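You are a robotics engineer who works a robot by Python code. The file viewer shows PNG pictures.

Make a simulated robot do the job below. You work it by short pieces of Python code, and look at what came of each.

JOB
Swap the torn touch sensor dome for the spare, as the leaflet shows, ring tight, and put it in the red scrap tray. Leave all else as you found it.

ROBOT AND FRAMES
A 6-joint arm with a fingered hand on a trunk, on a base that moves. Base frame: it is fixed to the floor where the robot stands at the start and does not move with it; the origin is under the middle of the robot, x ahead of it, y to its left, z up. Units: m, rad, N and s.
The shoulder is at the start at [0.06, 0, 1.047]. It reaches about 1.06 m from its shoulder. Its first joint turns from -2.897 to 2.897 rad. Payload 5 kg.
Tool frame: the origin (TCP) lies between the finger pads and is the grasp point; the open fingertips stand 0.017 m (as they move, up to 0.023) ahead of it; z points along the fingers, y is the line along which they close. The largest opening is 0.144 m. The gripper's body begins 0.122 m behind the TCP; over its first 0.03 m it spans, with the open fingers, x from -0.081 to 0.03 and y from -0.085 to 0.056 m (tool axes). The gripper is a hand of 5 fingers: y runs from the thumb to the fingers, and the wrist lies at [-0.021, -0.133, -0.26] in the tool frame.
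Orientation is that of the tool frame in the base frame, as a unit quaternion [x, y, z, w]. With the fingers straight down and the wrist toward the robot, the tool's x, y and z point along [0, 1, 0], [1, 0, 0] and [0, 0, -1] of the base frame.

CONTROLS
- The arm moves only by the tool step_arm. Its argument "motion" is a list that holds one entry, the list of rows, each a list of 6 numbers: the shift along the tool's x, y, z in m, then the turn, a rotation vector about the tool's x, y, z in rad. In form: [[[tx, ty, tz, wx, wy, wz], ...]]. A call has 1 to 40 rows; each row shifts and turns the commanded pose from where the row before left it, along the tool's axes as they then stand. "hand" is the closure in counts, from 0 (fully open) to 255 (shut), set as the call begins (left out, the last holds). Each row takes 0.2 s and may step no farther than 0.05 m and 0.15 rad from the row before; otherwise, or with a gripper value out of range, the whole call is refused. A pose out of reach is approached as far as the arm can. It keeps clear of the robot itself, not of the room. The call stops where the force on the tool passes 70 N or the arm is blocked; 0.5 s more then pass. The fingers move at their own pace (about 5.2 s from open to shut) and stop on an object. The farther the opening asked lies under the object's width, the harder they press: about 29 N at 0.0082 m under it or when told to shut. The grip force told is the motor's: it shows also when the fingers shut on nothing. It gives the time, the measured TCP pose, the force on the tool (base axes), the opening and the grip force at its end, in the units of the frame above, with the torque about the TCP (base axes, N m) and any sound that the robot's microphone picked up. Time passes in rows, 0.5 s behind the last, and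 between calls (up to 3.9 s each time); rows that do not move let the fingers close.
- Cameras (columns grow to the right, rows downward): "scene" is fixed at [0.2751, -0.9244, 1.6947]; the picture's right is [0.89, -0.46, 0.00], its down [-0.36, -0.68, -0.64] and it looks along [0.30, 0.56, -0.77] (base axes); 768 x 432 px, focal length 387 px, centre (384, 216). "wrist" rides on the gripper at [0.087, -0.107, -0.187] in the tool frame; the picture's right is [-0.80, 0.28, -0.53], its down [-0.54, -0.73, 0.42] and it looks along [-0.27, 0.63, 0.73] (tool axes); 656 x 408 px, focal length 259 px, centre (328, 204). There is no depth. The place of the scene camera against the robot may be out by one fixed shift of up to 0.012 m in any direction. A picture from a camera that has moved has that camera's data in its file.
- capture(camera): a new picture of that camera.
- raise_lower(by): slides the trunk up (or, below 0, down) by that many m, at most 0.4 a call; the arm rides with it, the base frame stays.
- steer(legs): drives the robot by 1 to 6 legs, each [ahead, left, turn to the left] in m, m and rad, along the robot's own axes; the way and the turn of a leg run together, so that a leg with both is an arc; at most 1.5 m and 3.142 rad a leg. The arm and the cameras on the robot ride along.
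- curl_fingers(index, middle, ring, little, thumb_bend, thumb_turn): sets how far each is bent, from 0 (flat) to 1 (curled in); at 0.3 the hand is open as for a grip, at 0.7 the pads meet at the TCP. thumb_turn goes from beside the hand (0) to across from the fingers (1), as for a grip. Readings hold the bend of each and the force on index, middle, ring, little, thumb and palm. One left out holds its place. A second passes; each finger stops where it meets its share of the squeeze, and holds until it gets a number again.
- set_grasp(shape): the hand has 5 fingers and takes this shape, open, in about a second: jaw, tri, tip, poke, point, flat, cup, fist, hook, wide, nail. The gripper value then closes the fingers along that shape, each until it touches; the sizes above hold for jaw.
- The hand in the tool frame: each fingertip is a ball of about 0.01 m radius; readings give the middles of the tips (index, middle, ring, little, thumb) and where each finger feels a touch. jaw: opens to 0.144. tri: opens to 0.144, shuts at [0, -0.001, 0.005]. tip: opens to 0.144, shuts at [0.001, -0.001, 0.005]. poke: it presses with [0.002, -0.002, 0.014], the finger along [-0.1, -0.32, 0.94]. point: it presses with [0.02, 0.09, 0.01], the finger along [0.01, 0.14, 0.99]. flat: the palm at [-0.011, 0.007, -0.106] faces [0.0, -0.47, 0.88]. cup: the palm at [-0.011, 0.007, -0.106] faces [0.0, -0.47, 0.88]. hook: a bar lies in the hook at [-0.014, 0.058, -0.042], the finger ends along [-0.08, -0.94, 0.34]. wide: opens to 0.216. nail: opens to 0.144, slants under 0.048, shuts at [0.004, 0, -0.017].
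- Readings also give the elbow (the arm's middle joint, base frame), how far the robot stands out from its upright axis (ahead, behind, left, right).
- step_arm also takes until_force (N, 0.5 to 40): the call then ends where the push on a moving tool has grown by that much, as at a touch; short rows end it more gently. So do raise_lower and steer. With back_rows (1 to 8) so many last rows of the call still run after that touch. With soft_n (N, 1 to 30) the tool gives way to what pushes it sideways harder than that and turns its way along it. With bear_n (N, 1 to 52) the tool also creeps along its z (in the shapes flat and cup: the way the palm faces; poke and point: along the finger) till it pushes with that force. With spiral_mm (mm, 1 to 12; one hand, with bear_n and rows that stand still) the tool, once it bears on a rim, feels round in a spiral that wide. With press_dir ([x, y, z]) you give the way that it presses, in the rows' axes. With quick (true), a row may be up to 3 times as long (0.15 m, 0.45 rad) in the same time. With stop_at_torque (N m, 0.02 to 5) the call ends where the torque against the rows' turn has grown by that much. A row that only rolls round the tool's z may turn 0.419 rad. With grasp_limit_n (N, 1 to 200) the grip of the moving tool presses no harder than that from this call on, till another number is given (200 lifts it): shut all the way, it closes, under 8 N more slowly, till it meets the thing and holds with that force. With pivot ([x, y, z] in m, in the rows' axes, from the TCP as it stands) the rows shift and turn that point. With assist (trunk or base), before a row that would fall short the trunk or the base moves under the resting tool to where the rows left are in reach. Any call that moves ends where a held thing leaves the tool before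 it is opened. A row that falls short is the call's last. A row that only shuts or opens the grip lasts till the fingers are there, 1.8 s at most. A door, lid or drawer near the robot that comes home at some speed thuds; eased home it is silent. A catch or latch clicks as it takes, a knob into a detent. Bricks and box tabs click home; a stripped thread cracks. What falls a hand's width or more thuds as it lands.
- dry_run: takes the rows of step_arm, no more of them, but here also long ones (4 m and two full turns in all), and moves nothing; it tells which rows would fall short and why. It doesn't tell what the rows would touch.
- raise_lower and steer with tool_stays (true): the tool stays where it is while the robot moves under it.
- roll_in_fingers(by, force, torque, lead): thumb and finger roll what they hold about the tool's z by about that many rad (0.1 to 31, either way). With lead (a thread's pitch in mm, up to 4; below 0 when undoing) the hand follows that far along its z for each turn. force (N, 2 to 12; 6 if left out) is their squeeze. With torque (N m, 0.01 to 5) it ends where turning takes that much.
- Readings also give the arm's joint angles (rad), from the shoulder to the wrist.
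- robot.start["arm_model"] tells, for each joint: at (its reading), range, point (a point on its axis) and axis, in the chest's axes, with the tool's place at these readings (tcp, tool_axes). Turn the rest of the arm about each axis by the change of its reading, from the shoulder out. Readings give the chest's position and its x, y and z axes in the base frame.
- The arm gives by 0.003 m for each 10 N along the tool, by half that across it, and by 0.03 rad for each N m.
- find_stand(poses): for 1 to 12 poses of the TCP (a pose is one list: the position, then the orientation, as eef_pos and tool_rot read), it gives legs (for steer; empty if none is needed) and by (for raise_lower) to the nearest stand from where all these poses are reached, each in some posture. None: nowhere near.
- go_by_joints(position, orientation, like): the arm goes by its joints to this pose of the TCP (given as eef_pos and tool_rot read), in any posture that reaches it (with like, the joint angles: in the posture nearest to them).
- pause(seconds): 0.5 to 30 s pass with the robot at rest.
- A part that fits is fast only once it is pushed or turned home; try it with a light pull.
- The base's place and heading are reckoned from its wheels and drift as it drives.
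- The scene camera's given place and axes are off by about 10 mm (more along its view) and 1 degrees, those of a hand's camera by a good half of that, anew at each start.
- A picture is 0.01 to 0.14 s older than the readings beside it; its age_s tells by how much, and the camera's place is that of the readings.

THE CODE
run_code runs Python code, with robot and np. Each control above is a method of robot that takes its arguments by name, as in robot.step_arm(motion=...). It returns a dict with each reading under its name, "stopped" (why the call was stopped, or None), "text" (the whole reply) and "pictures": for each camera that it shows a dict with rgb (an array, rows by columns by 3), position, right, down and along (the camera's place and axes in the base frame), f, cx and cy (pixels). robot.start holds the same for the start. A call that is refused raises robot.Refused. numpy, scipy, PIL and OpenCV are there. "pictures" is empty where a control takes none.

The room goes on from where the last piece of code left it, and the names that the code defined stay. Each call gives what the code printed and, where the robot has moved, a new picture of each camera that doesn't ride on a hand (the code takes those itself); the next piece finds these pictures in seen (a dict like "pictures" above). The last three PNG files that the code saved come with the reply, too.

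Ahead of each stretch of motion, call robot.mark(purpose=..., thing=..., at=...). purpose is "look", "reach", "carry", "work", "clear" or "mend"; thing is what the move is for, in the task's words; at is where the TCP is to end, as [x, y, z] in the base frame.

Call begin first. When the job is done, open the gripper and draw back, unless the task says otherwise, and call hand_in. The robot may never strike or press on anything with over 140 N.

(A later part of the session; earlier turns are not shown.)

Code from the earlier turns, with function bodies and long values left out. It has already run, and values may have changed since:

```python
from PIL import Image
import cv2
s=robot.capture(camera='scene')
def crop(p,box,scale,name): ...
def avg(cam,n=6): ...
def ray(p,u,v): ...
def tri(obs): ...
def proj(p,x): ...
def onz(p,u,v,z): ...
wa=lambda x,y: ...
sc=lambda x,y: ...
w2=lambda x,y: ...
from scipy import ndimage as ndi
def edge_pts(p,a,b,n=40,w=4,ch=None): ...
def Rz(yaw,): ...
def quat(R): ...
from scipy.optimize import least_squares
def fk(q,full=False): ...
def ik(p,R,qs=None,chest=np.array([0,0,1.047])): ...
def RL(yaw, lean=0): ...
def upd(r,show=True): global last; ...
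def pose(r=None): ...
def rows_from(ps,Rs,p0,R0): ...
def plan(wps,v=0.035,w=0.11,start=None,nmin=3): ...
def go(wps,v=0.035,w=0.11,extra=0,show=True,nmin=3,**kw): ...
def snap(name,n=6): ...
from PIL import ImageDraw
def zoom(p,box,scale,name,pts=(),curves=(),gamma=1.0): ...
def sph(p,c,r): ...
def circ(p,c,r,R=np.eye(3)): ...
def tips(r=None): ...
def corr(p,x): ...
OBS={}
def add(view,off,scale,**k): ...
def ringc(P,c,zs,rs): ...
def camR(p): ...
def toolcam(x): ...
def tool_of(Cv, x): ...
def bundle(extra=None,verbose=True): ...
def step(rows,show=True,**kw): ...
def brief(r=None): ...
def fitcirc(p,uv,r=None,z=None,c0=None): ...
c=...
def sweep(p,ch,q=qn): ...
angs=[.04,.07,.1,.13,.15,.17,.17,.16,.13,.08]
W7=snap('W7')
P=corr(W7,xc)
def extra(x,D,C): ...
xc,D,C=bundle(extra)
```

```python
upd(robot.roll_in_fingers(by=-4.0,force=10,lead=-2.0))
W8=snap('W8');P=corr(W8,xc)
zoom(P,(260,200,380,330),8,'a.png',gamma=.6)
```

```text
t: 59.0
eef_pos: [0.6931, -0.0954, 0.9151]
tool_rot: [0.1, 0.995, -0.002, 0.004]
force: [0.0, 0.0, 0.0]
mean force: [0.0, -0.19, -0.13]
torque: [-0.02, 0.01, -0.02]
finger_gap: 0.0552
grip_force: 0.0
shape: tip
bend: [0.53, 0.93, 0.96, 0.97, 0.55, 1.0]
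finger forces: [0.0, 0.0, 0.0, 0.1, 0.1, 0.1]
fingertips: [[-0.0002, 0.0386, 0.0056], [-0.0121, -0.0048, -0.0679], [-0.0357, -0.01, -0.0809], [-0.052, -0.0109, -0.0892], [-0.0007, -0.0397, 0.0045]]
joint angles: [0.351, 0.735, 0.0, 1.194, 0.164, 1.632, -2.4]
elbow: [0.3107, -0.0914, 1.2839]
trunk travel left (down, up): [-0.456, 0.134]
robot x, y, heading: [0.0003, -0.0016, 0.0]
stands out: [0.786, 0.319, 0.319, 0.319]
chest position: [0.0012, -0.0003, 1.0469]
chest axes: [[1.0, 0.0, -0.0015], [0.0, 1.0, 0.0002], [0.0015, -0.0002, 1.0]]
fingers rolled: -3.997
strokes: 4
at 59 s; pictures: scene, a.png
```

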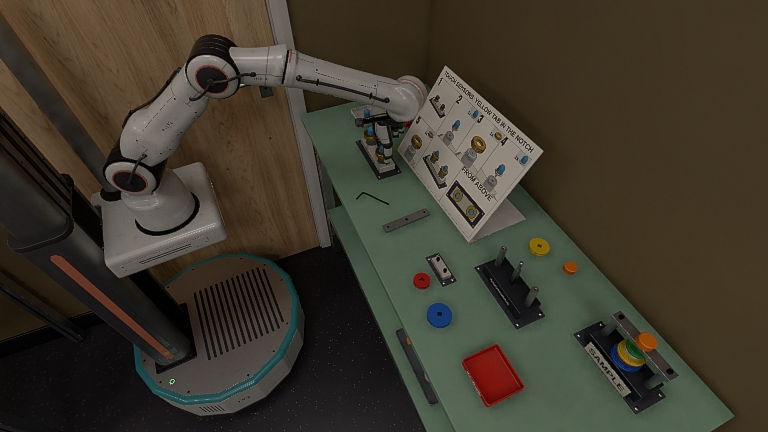

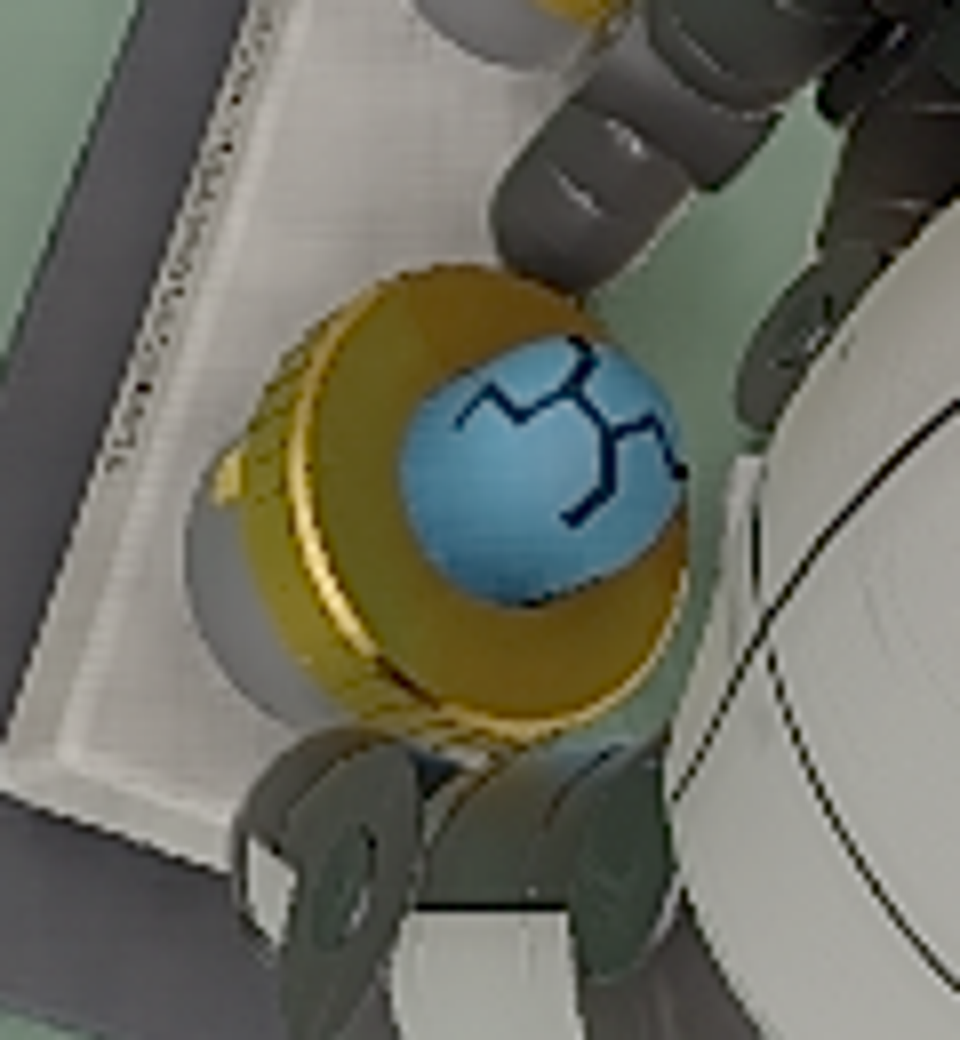

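```python
def warp_patch(pref,pnew,X,uv0,h,n=np.array([0,0,1.])):
    g=np.arange(-h,h+1);U,V=np.meshgrid(uv0[0]+g,uv0[1]+g)
    d=pnew['along']+pnew['right']*((U-pnew['cx'])/pnew['f'])[...,None]+pnew['down']*((V-pnew['cy'])/pnew['f'])[...,None]
    t=((X-pnew['position'])@n)/(d@n);Y=pnew['position']+d*t[...,None]
    return proj(pref,Y)
def samp(p,uv): return np.stack([ndi.map_coordinates(p['rgb'][...,c].astype(np.float32),[uv[...,1]-.5,uv[...,0]-.5],order=1,mode='nearest') for c in range(3)],-1)
def track(P,names=None,h=6,sr=6,thr=.85):
    out={}
    for n in (names or D):
        if n[0] in 'dkm': continue
        X=D[n]
        if (X-P['position'])@P['along']<.05: continue
        uv0=proj(P,X)
        if not(12<uv0[0]<644 and 12<uv0[1]<396): continue
        dn=X-P['position'];dn/=np.linalg.norm(dn)
        refs=sorted([v for v in OBS[n] if v!='S0'],key=lambda v:-(dn@((X-C[v]['position'])/np.linalg.norm(X-C[v]['position']))))
        best=None
        for v in refs[:2]:
            w=warp_patch(C[v],P,X,uv0,h)+(np.array(OBS[n][v])-proj(C[v],X));T=samp(C[v],w)
            g=np.arange(-h-sr,h+sr+1);I=samp(P,np.stack(np.meshgrid(uv0[0]+g,uv0[1]+g),-1))
            r=cv2.matchTemplate(I,T,cv2.TM_CCOEFF_NORMED);j,i=np.unravel_index(r.argmax(),r.shape)
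            if 0<i<2*sr and 0<j<2*sr and r.max()>thr and (best is None or r.max()>best[0]):
                di=.5*(r[j,i-1]-r[j,i+1])/(r[j,i-1]-2*r[j,i]+r[j,i+1]);dj=.5*(r[j-1,i]-r[j+1,i])/(r[j-1,i]-2*r[j,i]+r[j+1,i])
                best=(r.max(),uv0+[i+di-sr,j+dj-sr])
        if best: out[n]=best[1]
    return out
def locate(W,more=None,quiet=False):
    P=corr(W,xc);m=track(P);m.update(more or {})
    if not m: print('no marks');return P
    X=np.array([D[n] for n in m]);uv=np.array(list(m.values()))
    s=least_squares(lambda x:np.r_[((proj(corr(P,x),X)-uv)/.35).ravel(),x[:3]/.0012,x[3:]/.0025],np.zeros(6),loss='soft_l1',x_scale=.001)
    Q=corr(P,s.x)
    if not quiet: print('marks',{n:round(float(e),1) for n,e in zip(m,np.linalg.norm(proj(Q,X)-uv,axis=1))},'tool',tool_of(Q,xc)[0])
    return Q
def silh(P,c,z0,z1,r,R=np.eye(3)):
    pts=np.vstack([circ(P,np.array([c[0],c[1],z0]),r,R),circ(P,np.array([c[0],c[1],z0])+R[:,2]*(z1-z0),r,R)]).astype(np.float32)
    return cv2.convexHull(pts)[:,0]
def contour_pts(W,score,level,box):
    sub=score[box[1]:box[3],box[0]:box[2]].astype(np.float32);k=8
    up=cv2.resize(sub,None,fx=k,fy=k,interpolation=cv2.INTER_CUBIC)
    cs,_=cv2.findContours((up>level).astype(np.uint8),cv2.RETR_EXTERNAL,cv2.CHAIN_APPROX_NONE)
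    c=max(cs,key=cv2.contourArea)[:,0][::8];return (c+.5)/k+box[:2]
Q8=locate(W8,{'k1':np.array([260+570/8,200+389/8]),'k2':np.array([260+610/8,200+438/8]),'k3':np.array([260+520/8,200+417/8])})
ims=[]
for Q in (C['W3'],C['W7'],Q8):
    ims.append(zoom(Q,(280,222,355,300),7,None,curves=ringc(Q,[.6925,-.0965],[.9115,.898],[.0247,.0247]),gamma=.6))
def tile(ims,name):
    o=Image.new('RGB',(sum(i.width for i in ims),max(i.height for i in ims)));x=0
    for i in ims: o.paste(i,(x,0));x+=i.width
    o.save(name)
tile(ims,'a.png')
```

```text
marks {'FL': 0.9, 'FR': 0.5, 'BR': 0.9, 'sFL': 0.4, 'sFR': 0.4, 'tA': 0.8, 'tB': 0.5, 'tD': 1.0, 'k1': 0.6, 'k2': 0.9, 'k3': 0.2} tool [ 0.6928 -0.096   0.9141]
at 59 s; pictures: a.png
```

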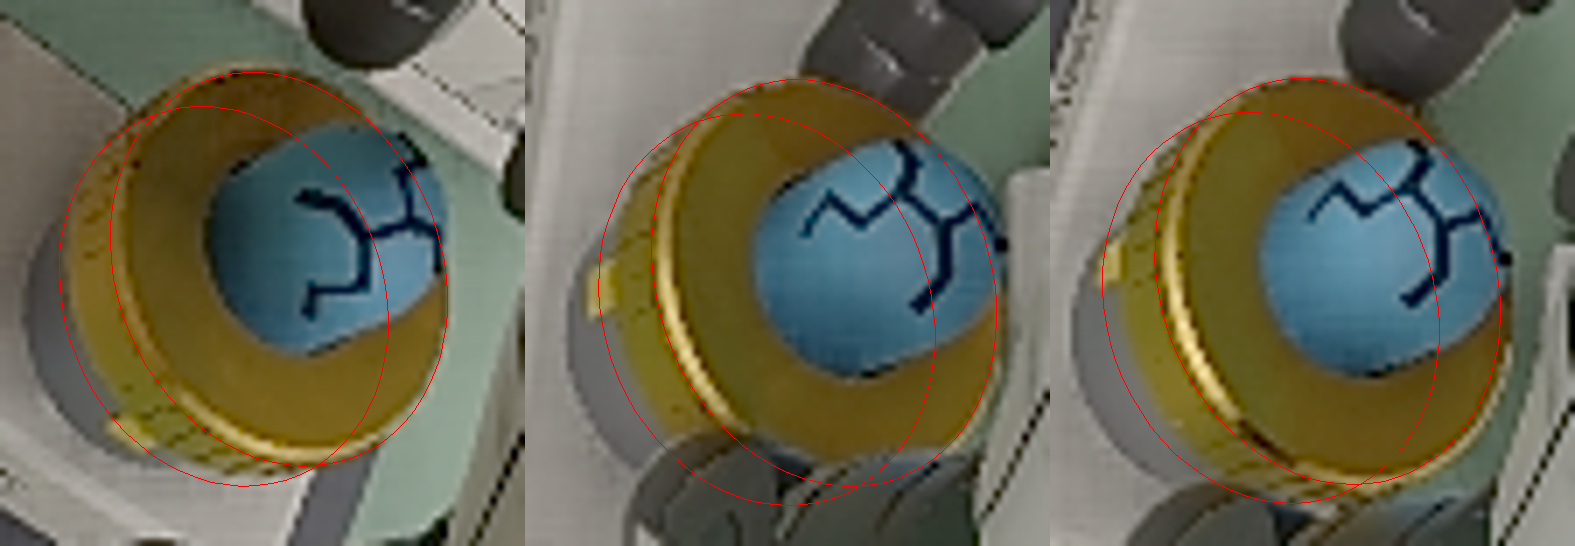

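```python
angs=np.array([.08,.17,.25,.25,.2,.1])
step([[0,0,a/angs.sum()*.0017,0,0,a] for a in angs],show=False);brief()
upd(robot.roll_in_fingers(by=-6.3,force=10,lead=-1.5))
W9=snap('W9');Q9=locate(W9)
zoom(Q9,(260,200,380,330),8,'a.png',gamma=.6,curves=ringc(Q9,[.6925,-.0965],[.9115],[.0247]))
```

```text
{'stopped': None, 't': 60.7, 'eef_pos': [0.6937, -0.0941, 0.9126], 'tool_rot': [0.588, 0.808, 0.001, 0.005], 'force': [0.3, -0.3, -0.7], 'torque': [0.0, -0.02, 0.04], 'finger_gap': 0.0552, 'grip_force': 0.1, 'finger forces': [0.1, 0.0, 0.1, 0.1, 0.1, 0.0], 'joint angles': [0.295, 0.374, 0.0, 1.768, 0.552, 0.639, -1.309], "joints allow a turn about the tool's z of": [0.175, -1.571]} tips [-0.0002, 0.0386, 0.0056] [-0.0004, -0.0393, 0.0035]
t: 120.8
eef_pos: [0.695, -0.0949, 0.9146]
tool_rot: [0.021, 1.0, -0.001, 0.013]
force: [-0.8, 0.6, -0.4]
mean force: [-0.49, -0.33, -0.49]
torque: [0.01, 0.01, 0.01]
finger_gap: 0.0544
grip_force: 0.0
shape: tip
bend: [0.54, 0.93, 0.96, 0.97, 0.55, 1.0]
finger forces: [0.0, 0.0, 0.1, 0.0, 0.0, 0.0]
fingertips: [[0.0004, 0.0376, 0.0063], [-0.0119, -0.0043, -0.0679], [-0.036, -0.0103, -0.08], [-0.0528, -0.0125, -0.0879], [-0.0004, -0.0393, 0.0035]]
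joint angles: [0.342, 0.791, 0.0, 1.1, 0.075, 1.772, -2.564]
elbow: [0.3191, -0.0897, 1.2693]
trunk travel left (down, up): [-0.456, 0.134]
robot x, y, heading: [0.0003, -0.0016, 0.0]
stands out: [0.781, 0.319, 0.319, 0.319]
chest position: [0.0013, -0.0003, 1.0469]
chest axes: [[1.0, 0.0, -0.0016], [0.0, 1.0, 0.0002], [0.0016, -0.0002, 1.0]]
fingers rolled: -6.283
strokes: 6
marks {'FL': 0.3, 'FR': 0.4, 'BR': 1.6, 'sFR': 0.2, 'tA': 0.3, 'tD': 0.9} tool [ 0.6933 -0.0958  0.914 ]
at 121 s; pictures: scene, a.png
```

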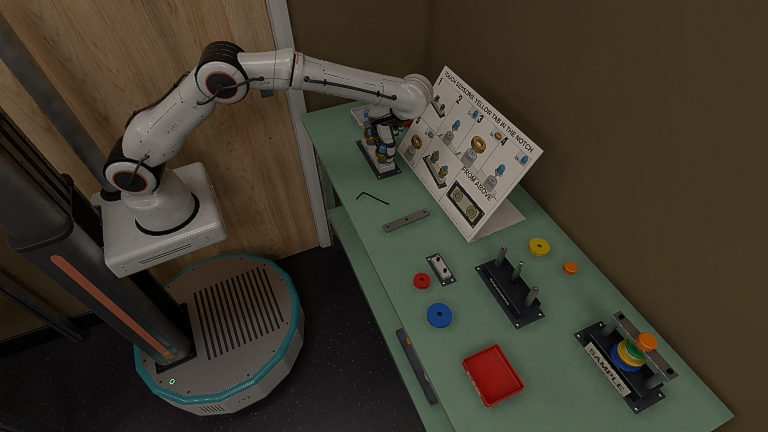

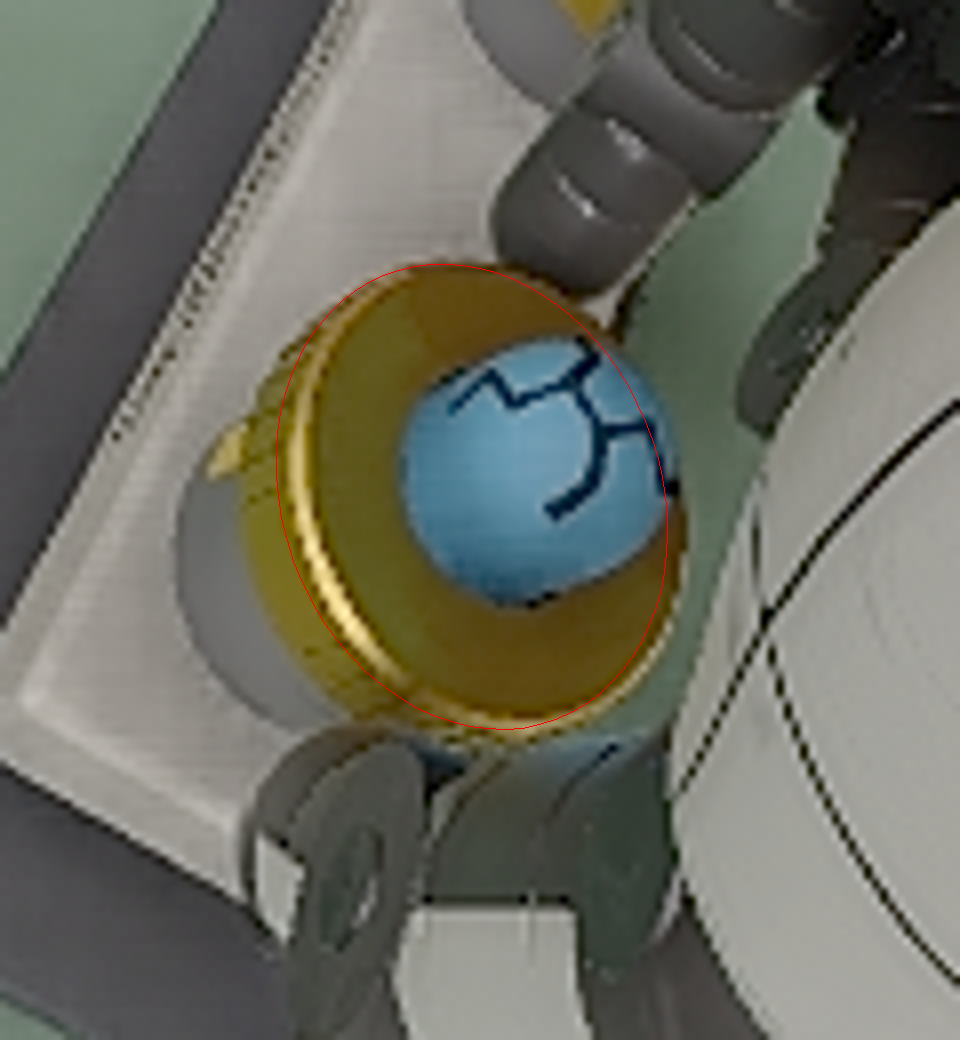

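```python
go([([0.6933,-0.0955,0.9152],Rz(0.36))],w=0.14,show=False);brief()
upd(robot.roll_in_fingers(by=-9.4,force=10,lead=-2.0))
W10=snap('W10');Q=locate(W10)
zoom(Q,(260,200,380,330),8,'a.png',gamma=.6,curves=ringc(Q,[.6925,-.0965],[.9115],[.0247]))
```

```text
{'stopped': None, 't': 123.4, 'eef_pos': [0.6925, -0.0947, 0.9131], 'tool_rot': [0.571, 0.821, 0.002, -0.002], 'force': [-0.4, -1.1, -0.5], 'torque': [0.01, 0.02, 0.01], 'finger_gap': 0.0544, 'grip_force': 0.0, 'finger forces': [0.0, 0.1, 0.1, 0.0, 0.1, 0.0], 'joint angles': [0.307, 0.387, 0.0, 1.742, 0.543, 0.698, -1.363], "joints allow a turn about the tool's z of": [0.349, -1.571]} tips [0.0004, 0.0376, 0.0063] [-0.0004, -0.0393, 0.0035]
t: 192.9
eef_pos: [0.6938, -0.0963, 0.9154]
tool_rot: [-0.003, 1.0, 0.008, 0.006]
force: [-0.2, -0.7, -0.4]
mean force: [-0.01, 0.55, 0.03]
torque: [-0.01, 0.0, -0.03]
finger_gap: 0.056
grip_force: 0.0
shape: tip
bend: [0.53, 0.93, 0.95, 0.97, 0.54, 1.0]
finger forces: [0.0, 0.0, 0.0, 0.0, 0.1, 0.0]
fingertips: [[-0.0001, 0.0396, 0.006], [-0.013, -0.0062, -0.0674], [-0.0349, -0.0101, -0.0791], [-0.0515, -0.0113, -0.0894], [-0.0001, -0.0401, 0.0034]]
joint angles: [0.342, 0.834, 0.0, 1.026, 0.026, 1.866, -2.62]
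elbow: [0.3327, -0.0952, 1.2557]
trunk travel left (down, up): [-0.456, 0.134]
robot x, y, heading: [0.0003, -0.0016, 0.0]
stands out: [0.782, 0.319, 0.319, 0.319]
chest position: [0.0013, -0.0003, 1.0469]
chest axes: [[1.0, 0.0, -0.0016], [0.0, 1.0, 0.0002], [0.0016, -0.0002, 1.0]]
fingers rolled: -7.505
strokes: 7
marks {'FL': 0.6, 'FR': 0.7, 'BR': 1.1, 'sFR': 0.3, 'tA': 0.1} tool [ 0.6943 -0.0967  0.9161]
at 193 s; pictures: scene, a.png
```

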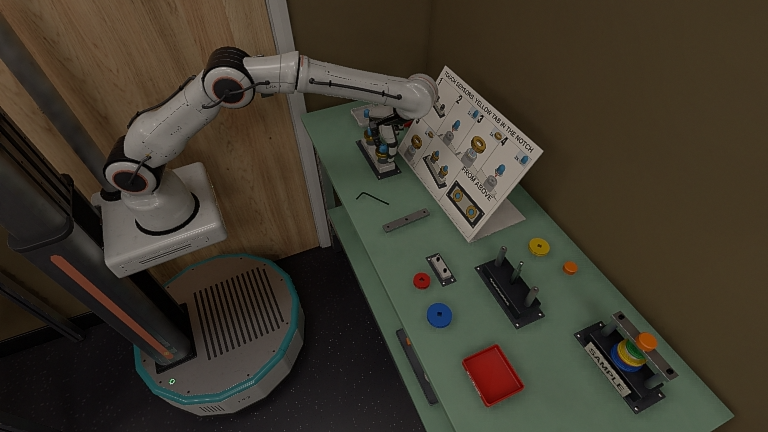

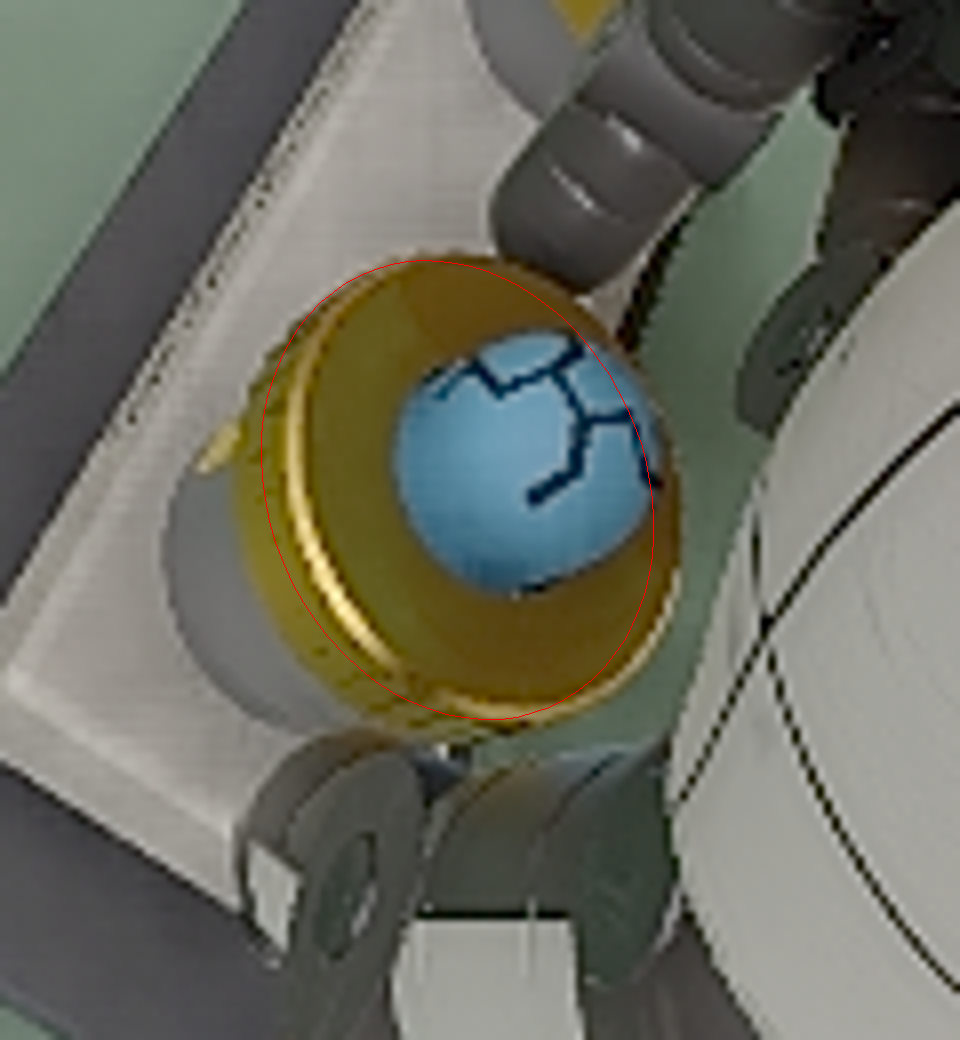

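```python
go([([0.6933,-0.0960,0.9178],Rz(0.38))],w=0.14,show=False);brief()
upd(robot.roll_in_fingers(by=-7.5,force=10,lead=-2.0))
W11=snap('W11');Q=locate(W11)
zoom(Q,(260,200,380,330),8,'a.png',gamma=.6,curves=ringc(Q,[.6925,-.0965],[.9115],[.0247]))
```

```text
{'stopped': None, 't': 195.6, 'eef_pos': [0.6949, -0.0957, 0.9172], 'tool_rot': [0.56, 0.828, 0.001, -0.001], 'force': [0.1, 0.2, -0.1], 'torque': [0.01, 0.0, -0.01], 'finger_gap': 0.0561, 'grip_force': 0.0, 'finger forces': [0.0, 0.0, 0.0, 0.0, 0.0, 0.1], 'joint angles': [0.309, 0.393, 0.0, 1.723, 0.531, 0.726, -1.389], "joints allow a turn about the tool's z of": [0.349, -1.396]} tips [-0.0001, 0.0396, 0.006] [-0.0001, -0.0401, 0.0034]
t: 209.8
eef_pos: [0.6938, -0.0955, 0.923]
tool_rot: [0.069, 0.998, 0.001, 0.002]
force: [0.8, -0.7, 0.5]
torque: [-0.01, -0.01, 0.02]
finger_gap: 0.0425
grip_force: 10.3
shape: tip
bend: [0.58, 1.0, 1.0, 1.0, 0.57, 1.0]
finger forces: [8.7, 0.1, 0.0, 0.1, 8.9, 0.1]
fingertips: [[-0.0002, 0.0312, 0.005], [-0.0123, -0.002, -0.083], [-0.0361, -0.0063, -0.0931], [-0.0526, -0.0067, -0.0999], [0.0006, -0.0338, 0.0041]]
touch: [[0.0005, 0.0235, 0.0057], -, -, -, [0.0008, -0.0254, 0.0043]]
joint angles: [0.349, 0.759, 0.0, 1.129, 0.112, 1.726, -2.461]
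elbow: [0.3149, -0.0913, 1.2764]
trunk travel left (down, up): [-0.456, 0.134]
robot x, y, heading: [0.0003, -0.0016, 0.0]
stands out: [0.785, 0.319, 0.319, 0.319]
chest position: [0.0012, -0.0003, 1.0469]
chest axes: [[1.0, 0.0, -0.0016], [0.0, 1.0, 0.0002], [0.0016, -0.0002, 1.0]]
fingers rolled: -2.094
strokes: 2
stopped: it has come off its thread and is still held
marks {'FL': 0.5, 'FR': 0.5, 'BR': 1.2, 'sFL': 0.5, 'sFR': 0.3, 'tA': 0.3, 'tB': 0.7} tool [ 0.6933 -0.0961  0.9235]
at 210 s; pictures: scene, a.png
```

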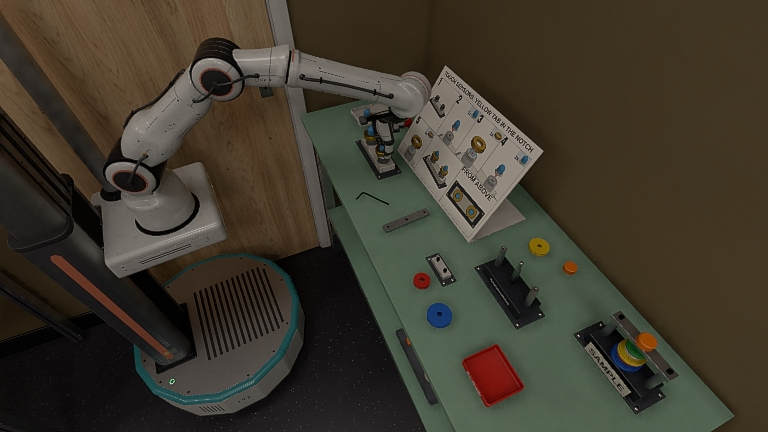

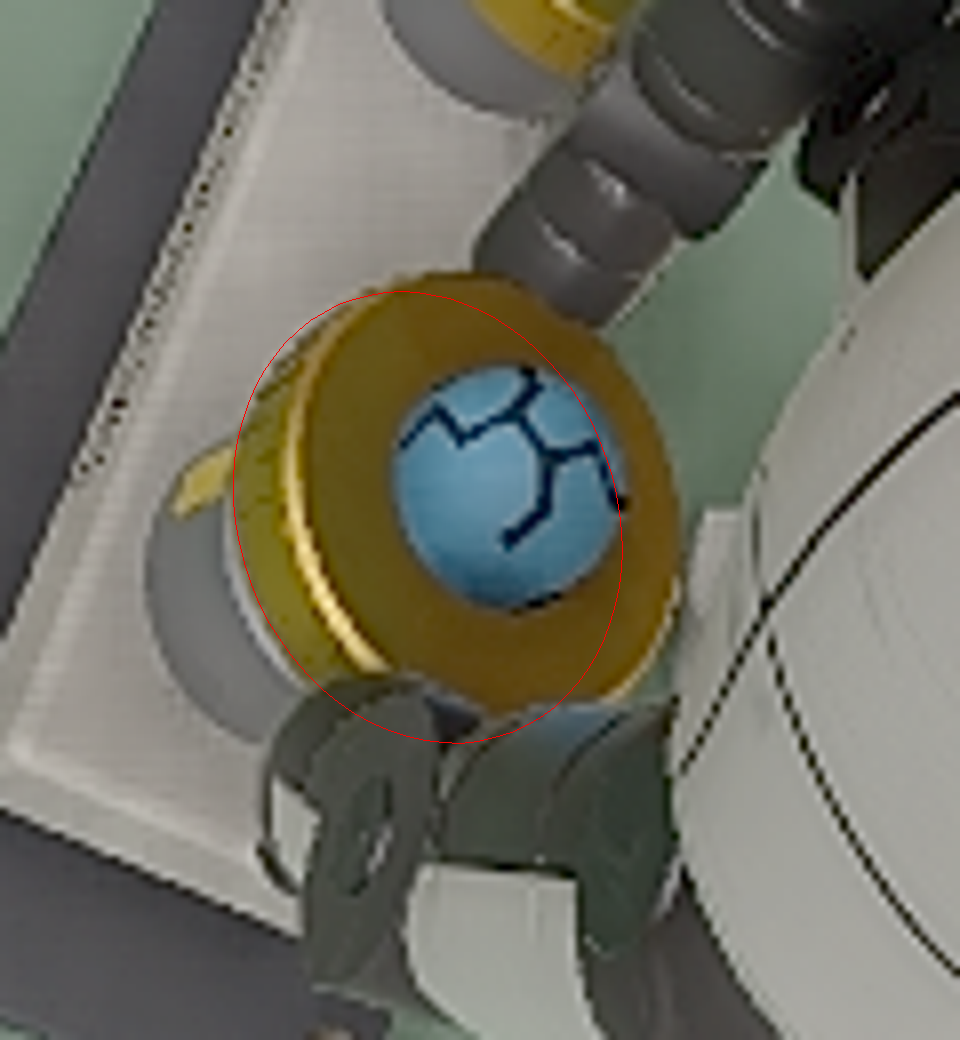

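```python
robot.mark(purpose='carry',thing='ring: set aside on the table',at=[0.602,-0.07,0.864])
step([[0,0,-z,0,0,0] for z in (.003,.005,.007,.008,.009,.008)],show=False);brief()
W12=snap('W12');Q12=locate(W12)
zoom(Q12,(230,200,370,330),8,'a.png',gamma=.6)
```

```text
{'stopped': None, 't': 211.4, 'eef_pos': [0.6943, -0.0935, 0.9654], 'tool_rot': [0.069, 0.998, 0.001, 0.002], 'force': [-0.5, 0.0, -0.7], 'torque': [0.03, -0.01, -0.02], 'finger_gap': 0.0425, 'grip_force': 14.1, 'finger forces': [13.6, 0.0, 0.0, 0.1, 13.7, 0.0], 'touch': [[-0.0016, 0.022, 0.0063], None, None, None, [0.0006, -0.0249, 0.0043]], 'joint angles': [0.347, 0.731, 0.0, 1.077, 0.068, 1.812, -2.449], "joints allow a turn about the tool's z of": [1.396, -0.349]} tips [-0.0012, 0.0304, 0.0056] [0.0006, -0.0338, 0.0041]
marks {'FL': 0.3, 'FR': 0.8, 'BR': 1.0, 'sFL': 0.4, 'sFR': 0.5, 'tA': 0.6, 'tB': 0.4, 'hex2': 0.3} tool [ 0.6937 -0.0951  0.9643]
at 211 s; pictures: scene, a.png
```

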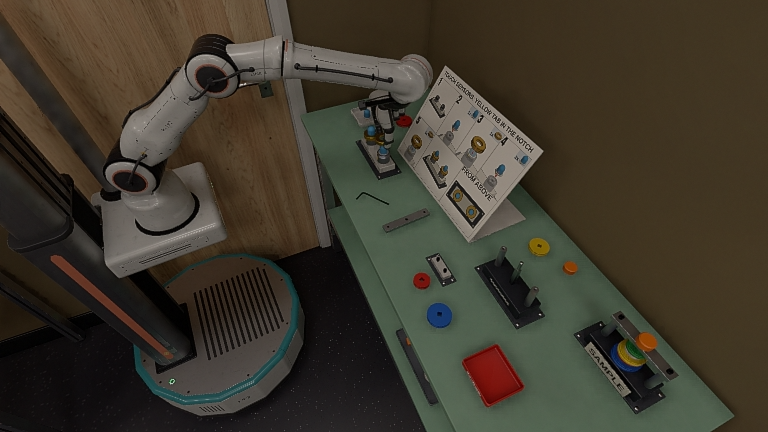

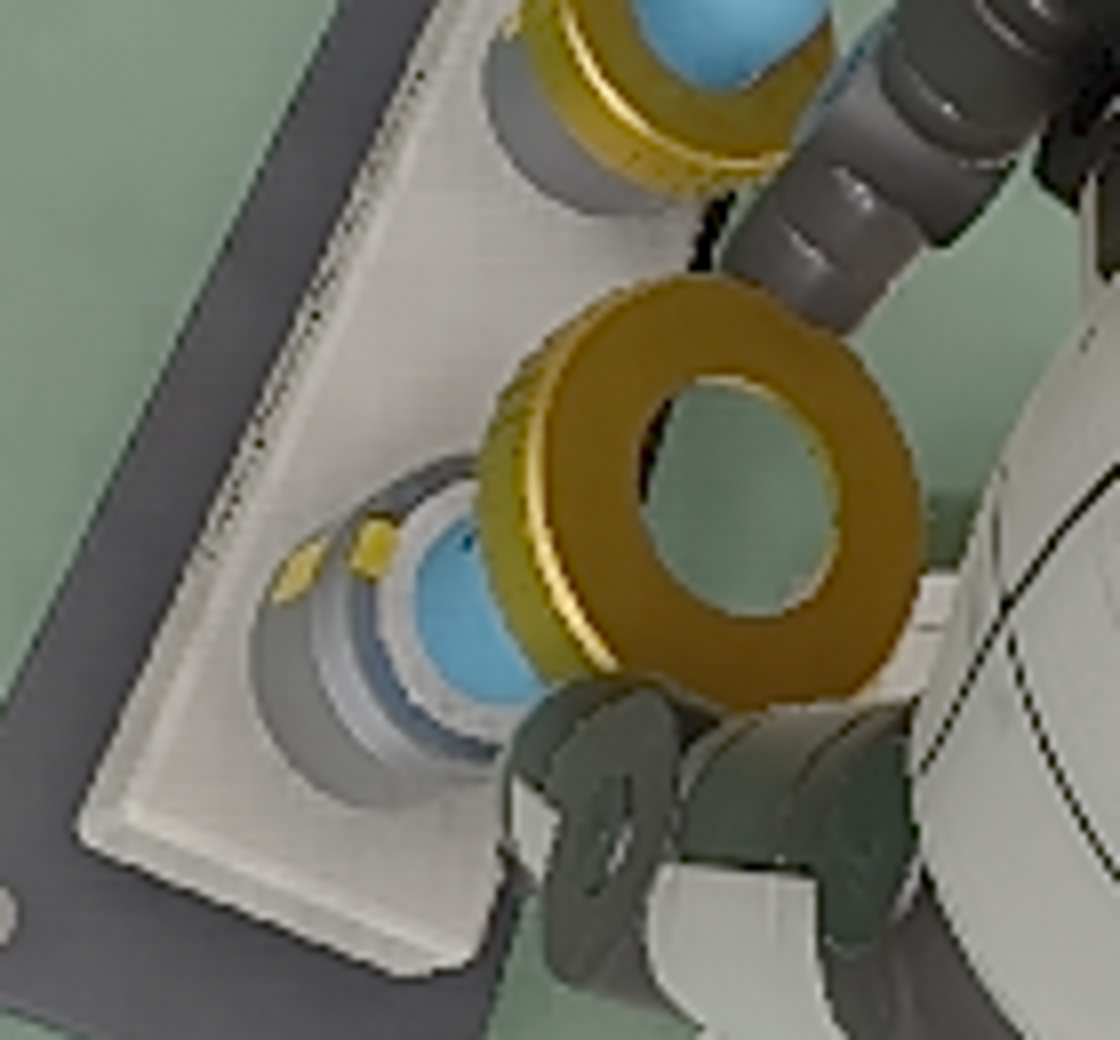

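```python
def ortho(P,x0,x1,y0,y1,z,res=.0005,grid=.05,gamma=.7):
    xs=np.arange(x1,x0,-res);ys=np.arange(y1,y0,-res)
    Y,X=np.meshgrid(ys,xs);uv=proj(P,np.stack([X,Y,np.full_like(X,z)],-1))
    a=np.stack([ndi.map_coordinates(P['rgb'][...,c].astype(np.float32),[uv[...,1]-.5,uv[...,0]-.5],order=3) for c in range(3)],-1).clip(0,255)
    im=Image.fromarray((255*(a/255)**gamma).astype(np.uint8));d=ImageDraw.Draw(im)
    if grid:
        for x in np.arange(np.ceil(x0/grid)*grid,x1,grid): d.line([0,(x1-x)/res,im.width,(x1-x)/res],fill=(255,255,255));d.text((2,(x1-x)/res),'%.3f'%x,fill=(255,0,0))
        for y in np.arange(np.ceil(y0/grid)*grid,y1,grid): d.line([(y1-y)/res,0,(y1-y)/res,im.height],fill=(255,255,255));d.text(((y1-y)/res+2,2),'%.3f'%y,fill=(255,0,0))
    return im
ortho(C['W0'],.48,.85,-.42,.2,.849).save('a.png')
ortho(C['S0'],.42,1.0,-1.0,.3,.849,res=.001,grid=.1).save('b.png')
```

```text
at 211 s; pictures: a.png, b.png
```

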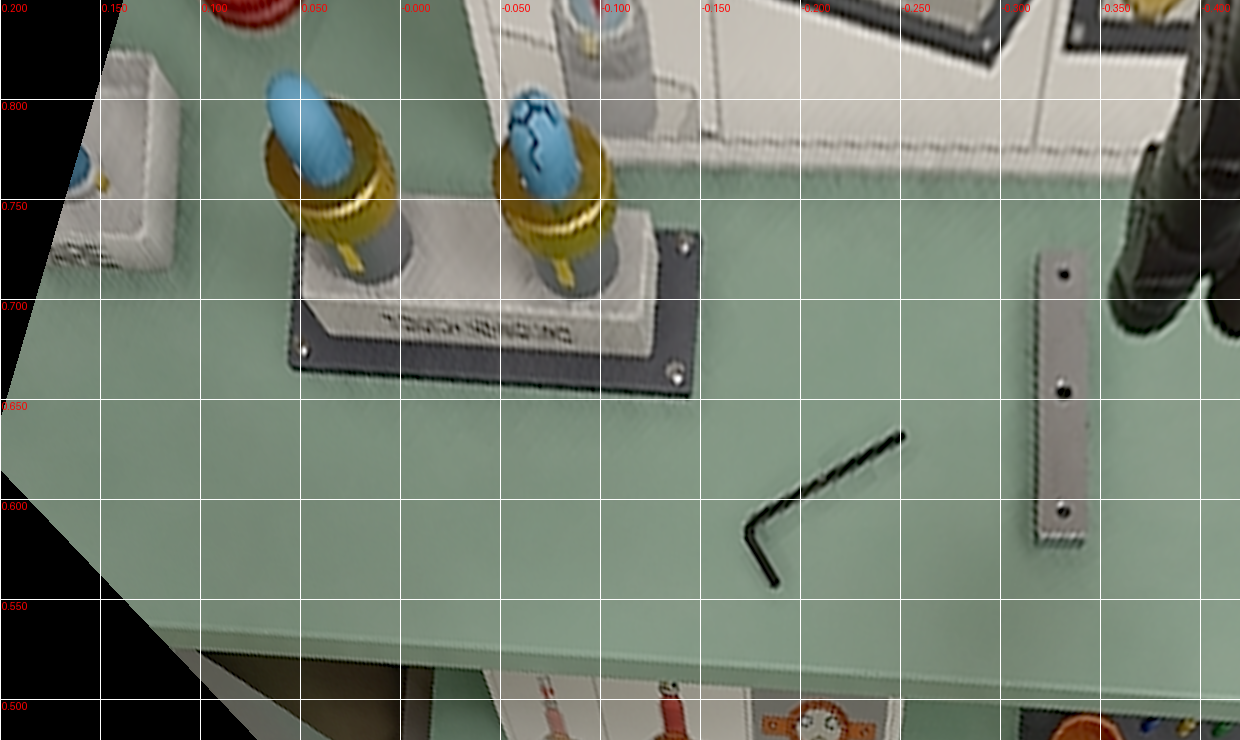

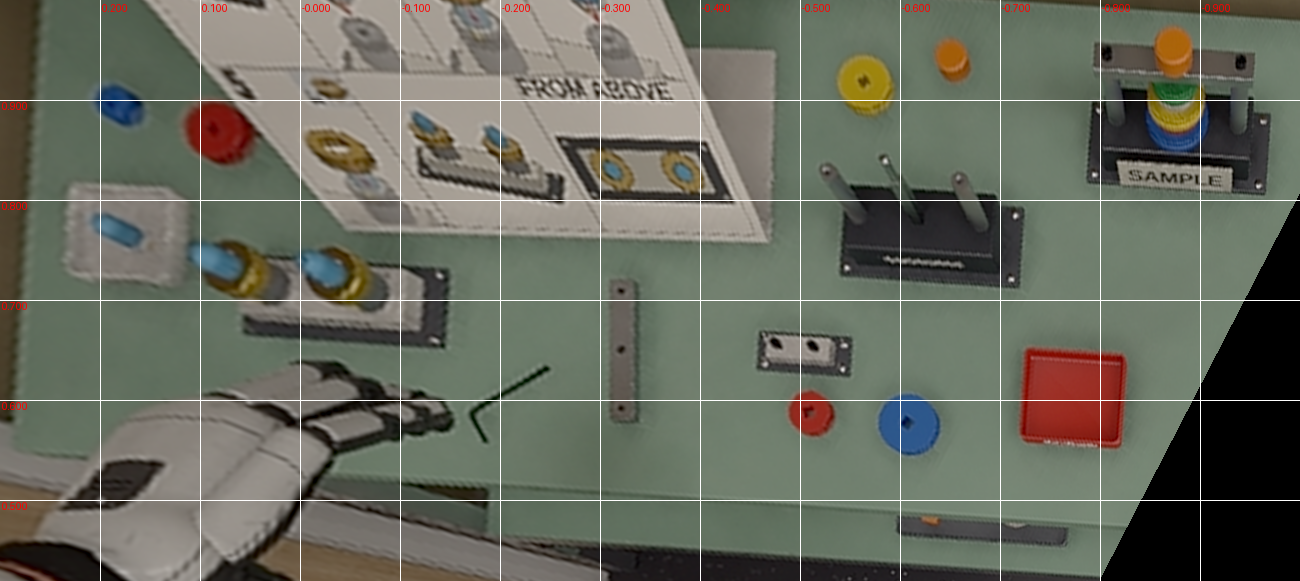

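```python
robot.mark(purpose='carry',thing='ring: set aside on the table',at=[0.683,-0.198,0.864])
go([([0.685,-0.175,0.963],Rz(0.6)),([0.683,-0.198,0.915],Rz(0.2)),([0.683,-0.198,0.873],Rz(0.2))],v=0.025,w=0.14,show=False);brief()
step([[0,0,.002,0,0,0]]*7,until_force=2.5,show=False);brief()
W13=snap('W13');Q13=locate(W13)
zoom(Q13,(130,100,380,330),5,'a.png',gamma=.7)
```

```text
{'stopped': None, 't': 214.4, 'eef_pos': [0.681, -0.1982, 0.8712], 'tool_rot': [0.634, 0.774, 0.001, -0.002], 'force': [-0.3, -0.1, 0.2], 'torque': [0.02, 0.0, -0.01], 'finger_gap': 0.0423, 'grip_force': 14.3, 'finger forces': [13.8, 0.1, 0.0, 0.0, 14.0, 0.0], 'touch': [[-0.0003, 0.0229, 0.0057], None, None, None, [-0.0004, -0.0251, 0.0038]], 'joint angles': [0.461, 0.476, 0.0, 1.726, 0.632, 0.634, -1.429], "joints allow a turn about the tool's z of": [0.175, -1.571]} tips [-0.0012, 0.0304, 0.0056] [0.0006, -0.0338, 0.0041]
{'stopped': "stopped in row 5: the force on the tool changed by as much as was asked; the commanded pose now lies on the row's line, as far along as the tool got", 't': 215.8, 'eef_pos': [0.6836, -0.2001, 0.8669], 'tool_rot': [0.634, 0.774, 0.002, -0.002], 'force': [-0.7, -0.5, 0.8], 'torque': [0.04, -0.06, -0.01], 'finger_gap': 0.0427, 'grip_force': 13.8, 'finger forces': [15.6, 0.0, 0.0, 0.0, 14.4, 0.1], 'touch': [[-0.0011, 0.0237, 0.0065], None, None, None, [0.0006, -0.0249, 0.0041]], 'joint angles': [0.466, 0.489, 0.0, 1.719, 0.642, 0.634, -1.443], "joints allow a turn about the tool's z of": [0.175, -1.571], 'stopped in row 5': "the force on the tool changed by as much as was asked; the commanded pose now lies on the row's line, as far along as the tool got"} tips [-0.0014, 0.0295, 0.0041] [0.0006, -0.0338, 0.0041]
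marks {'FL': 0.2, 'FR': 0.8, 'sFR': 0.6, 'barh': 0.7} tool [ 0.6817 -0.2014  0.8681]
at 216 s; pictures: scene, a.png
```

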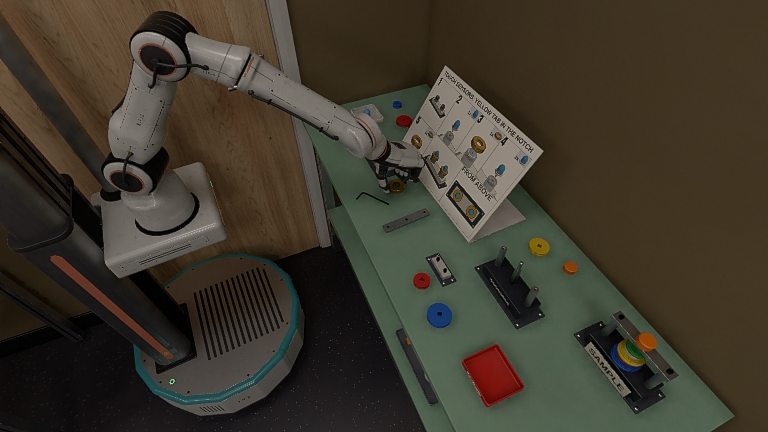

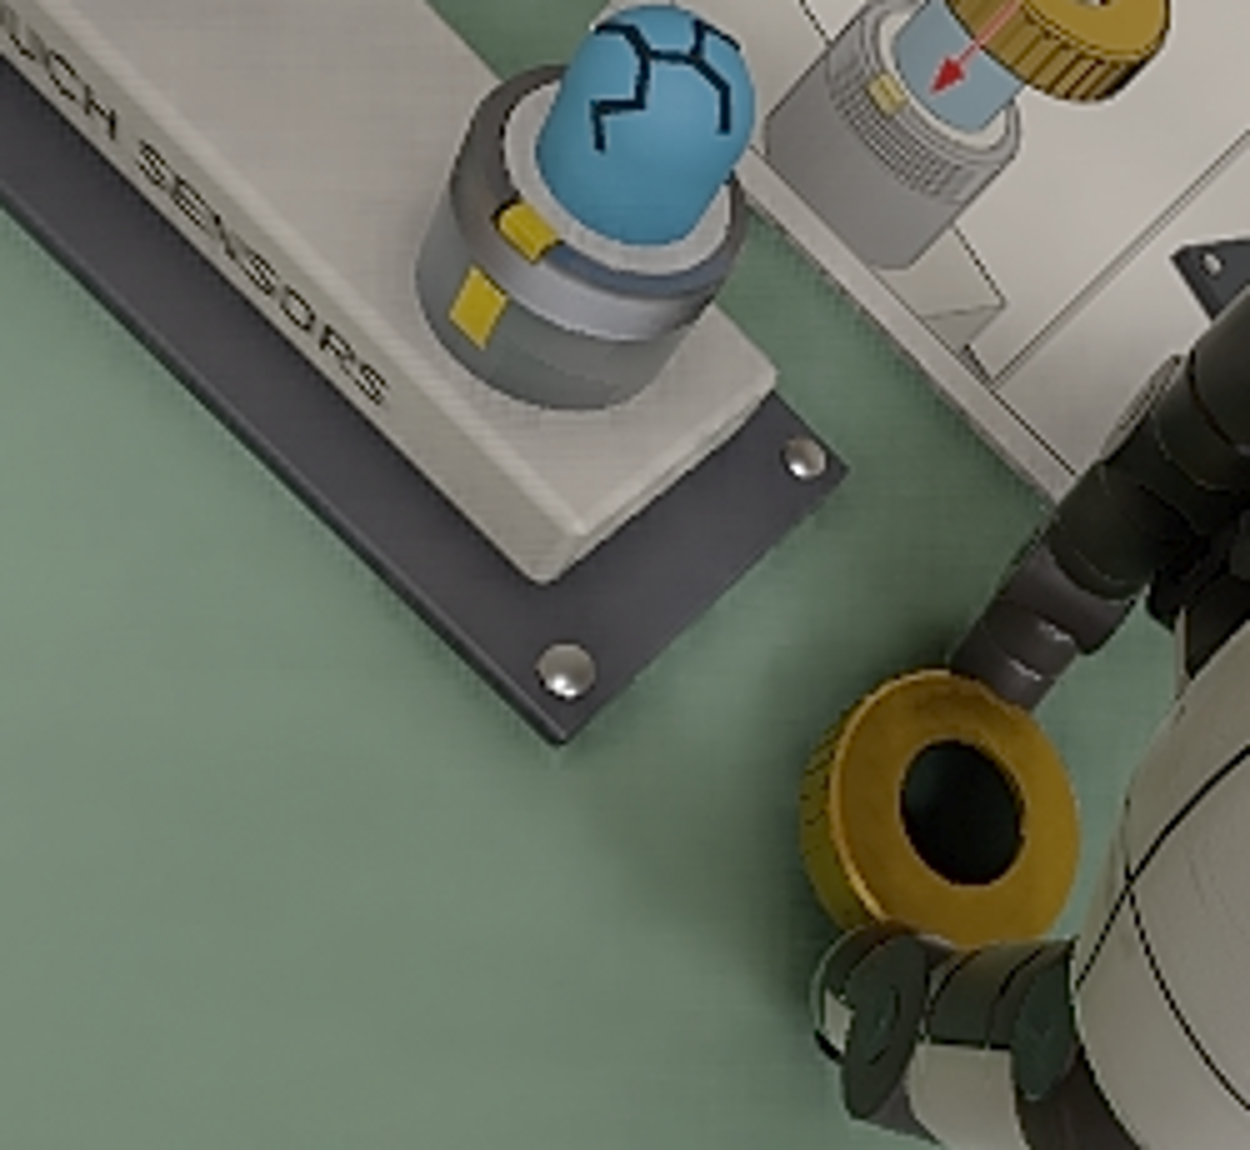

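```python
add('W13',(130,100),5,FR=(560,746),BR=(851,468),sFR=(566,671),sBR=(803,457),k1=(643,55),k2=(692,60),k3=(642,104),k4=(594,106))
for n,uv in track(Q13).items():
    if 'W13' not in OBS[n]: OBS[n]['W13']=tuple(uv)
xc,D,C=bundle(extra,verbose=False)
for n in ('dT','dO','dS','FL','FR','BR','BL','k1'): print(n,D[n],[round(float(np.linalg.norm(proj(C[v],D[n])-uv)),1) for v,uv in OBS[n].items()])
Q13=C['W13'];Q12=locate(W12)
c=D['dT']
zoom(Q13,(205,95,290,190),12,'a.png',gamma=.7,curves=ringc(Q13,c,[.908,.908,.908],[.012,.016,.019])+[sph(Q13,c,.012)])
zoom(Q13,(205,95,290,190),12,'b.png',gamma=.7)
s=D['dS']
tile([ortho(Q,c[0]-.025,c[0]+.025,c[1]-.025,c[1]+.025,.908,res=.000125,grid=0) for Q in (Q13,Q12)]+[ortho(C[v],s[0]-.025,s[0]+.025,s[1]-.025,s[1]+.025,s[2]-.0177,res=.000125,grid=0) for v in ('W2','W3')],'c.png')
```

```text
Traceback (most recent call last):
  File "code30", line 3, in <module>
    for n,uv in track(Q13).items():
                ~~~~~^^^^^
  File "code23", line 17, in track
    refs=sorted([v for v in OBS[n] if v!='S0'],key=lambda v:-(dn@((X-C[v]['position'])/np.linalg.norm(X-C[v]['position']))))
  File "code23", line 17, in <lambda>
    refs=sorted([v for v in OBS[n] if v!='S0'],key=lambda v:-(dn@((X-C[v]['position'])/np.linalg.norm(X-C[v]['position']))))
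                                                                     ~^^^
KeyError: 'W13'
at 216 s; pictures: none, as the robot has not moved
```

```python
C['W13']=Q13
for n,uv in track(Q13).items():
    if 'W13' not in OBS[n]: OBS[n]['W13']=tuple(uv)
xc,D,C=bundle(extra,verbose=False)
for n in ('dT','dO','dS','FL','FR','BR','BL','k1'): print(n,D[n],[round(float(np.linalg.norm(proj(C[v],D[n])-uv)),1) for v,uv in OBS[n].items()])
Q13=C['W13'];Q12=locate(W12)
c=D['dT']
zoom(Q13,(205,95,290,190),12,'a.png',gamma=.7,curves=ringc(Q13,c,[.908,.908,.908],[.012,.016,.019])+[sph(Q13,c,.012)])
zoom(Q13,(205,95,290,190),12,'b.png',gamma=.7)
s=D['dS']
tile([ortho(Q,c[0]-.025,c[0]+.025,c[1]-.025,c[1]+.025,.908,res=.000125,grid=0) for Q in (Q13,Q12)]+[ortho(C[v],s[0]-.025,s[0]+.025,s[1]-.025,s[1]+.025,s[2]-.0177,res=.000125,grid=0) for v in ('W2','W3')],'c.png')
```

```text
wrist [ 0.0003  0.0015  0.0084  0.001   0.0155 -0.0136] [0.0007 0.0008 0.001  0.0027 0.0023 0.0031]
scene [-0.0043 -0.0048  0.0167  0.0139 -0.0063 -0.0032]
W0 tool fit [ 0.418  -0.2974  1.0672] read [0.4196, -0.2977, 1.0659]
W1 tool fit [ 0.6302 -0.1241  0.9899] read [0.629, -0.1247, 0.9906]
W2 tool fit [ 0.6888 -0.0934  0.9636] read [0.6899, -0.0929, 0.9642]
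W3 tool fit [ 0.6891 -0.0953  0.9181] read [0.6889, -0.0944, 0.9179]
W7 tool fit [ 0.6911 -0.0956  0.9119] read [0.6931, -0.0954, 0.912]
W13 tool fit [ 0.6823 -0.2011  0.8676] read [0.6836, -0.2001, 0.8669]
dT [ 0.6926 -0.0969  0.9257] [0.2, 0.1, 0.4, 0.3, 0.4, 0.5]
dO [ 0.6983 -0.0008  0.926 ] [0.8, 0.1, 0.5, 0.4, 0.6, 0.8]
dS [0.7572 0.1587 0.8738] [0.4, 0.3, 0.3, 0.1]
FL [0.6638 0.0535 0.8524] [0.3, 0.4, 0.3, 0.3, 0.3, 0.3, 0.1]
FR [ 0.6502 -0.1453  0.8521] [0.4, 0.6, 0.5, 0.2, 0.2]
BR [ 0.7304 -0.1508  0.8525] [0.4, 0.2, 0.2, 0.3, 0.1, 0.5]
BL [0.744  0.0487 0.8523] [0.1, 0.1, 0.1]
k1 [ 0.6874 -0.094   0.9338] [0.4, 0.1, 0.1, 0.4, 0.3]
marks {'FL': 0.2, 'FR': 0.5, 'sFL': 0.7, 'sFR': 0.2, 'sBR': 0.3, 'tA': 0.7, 'tB': 0.2, 'tD': 0.8, 'hex2': 0.7} tool [ 0.6933 -0.0949  0.9638]
at 216 s; pictures: a.png, b.png, c.png
```

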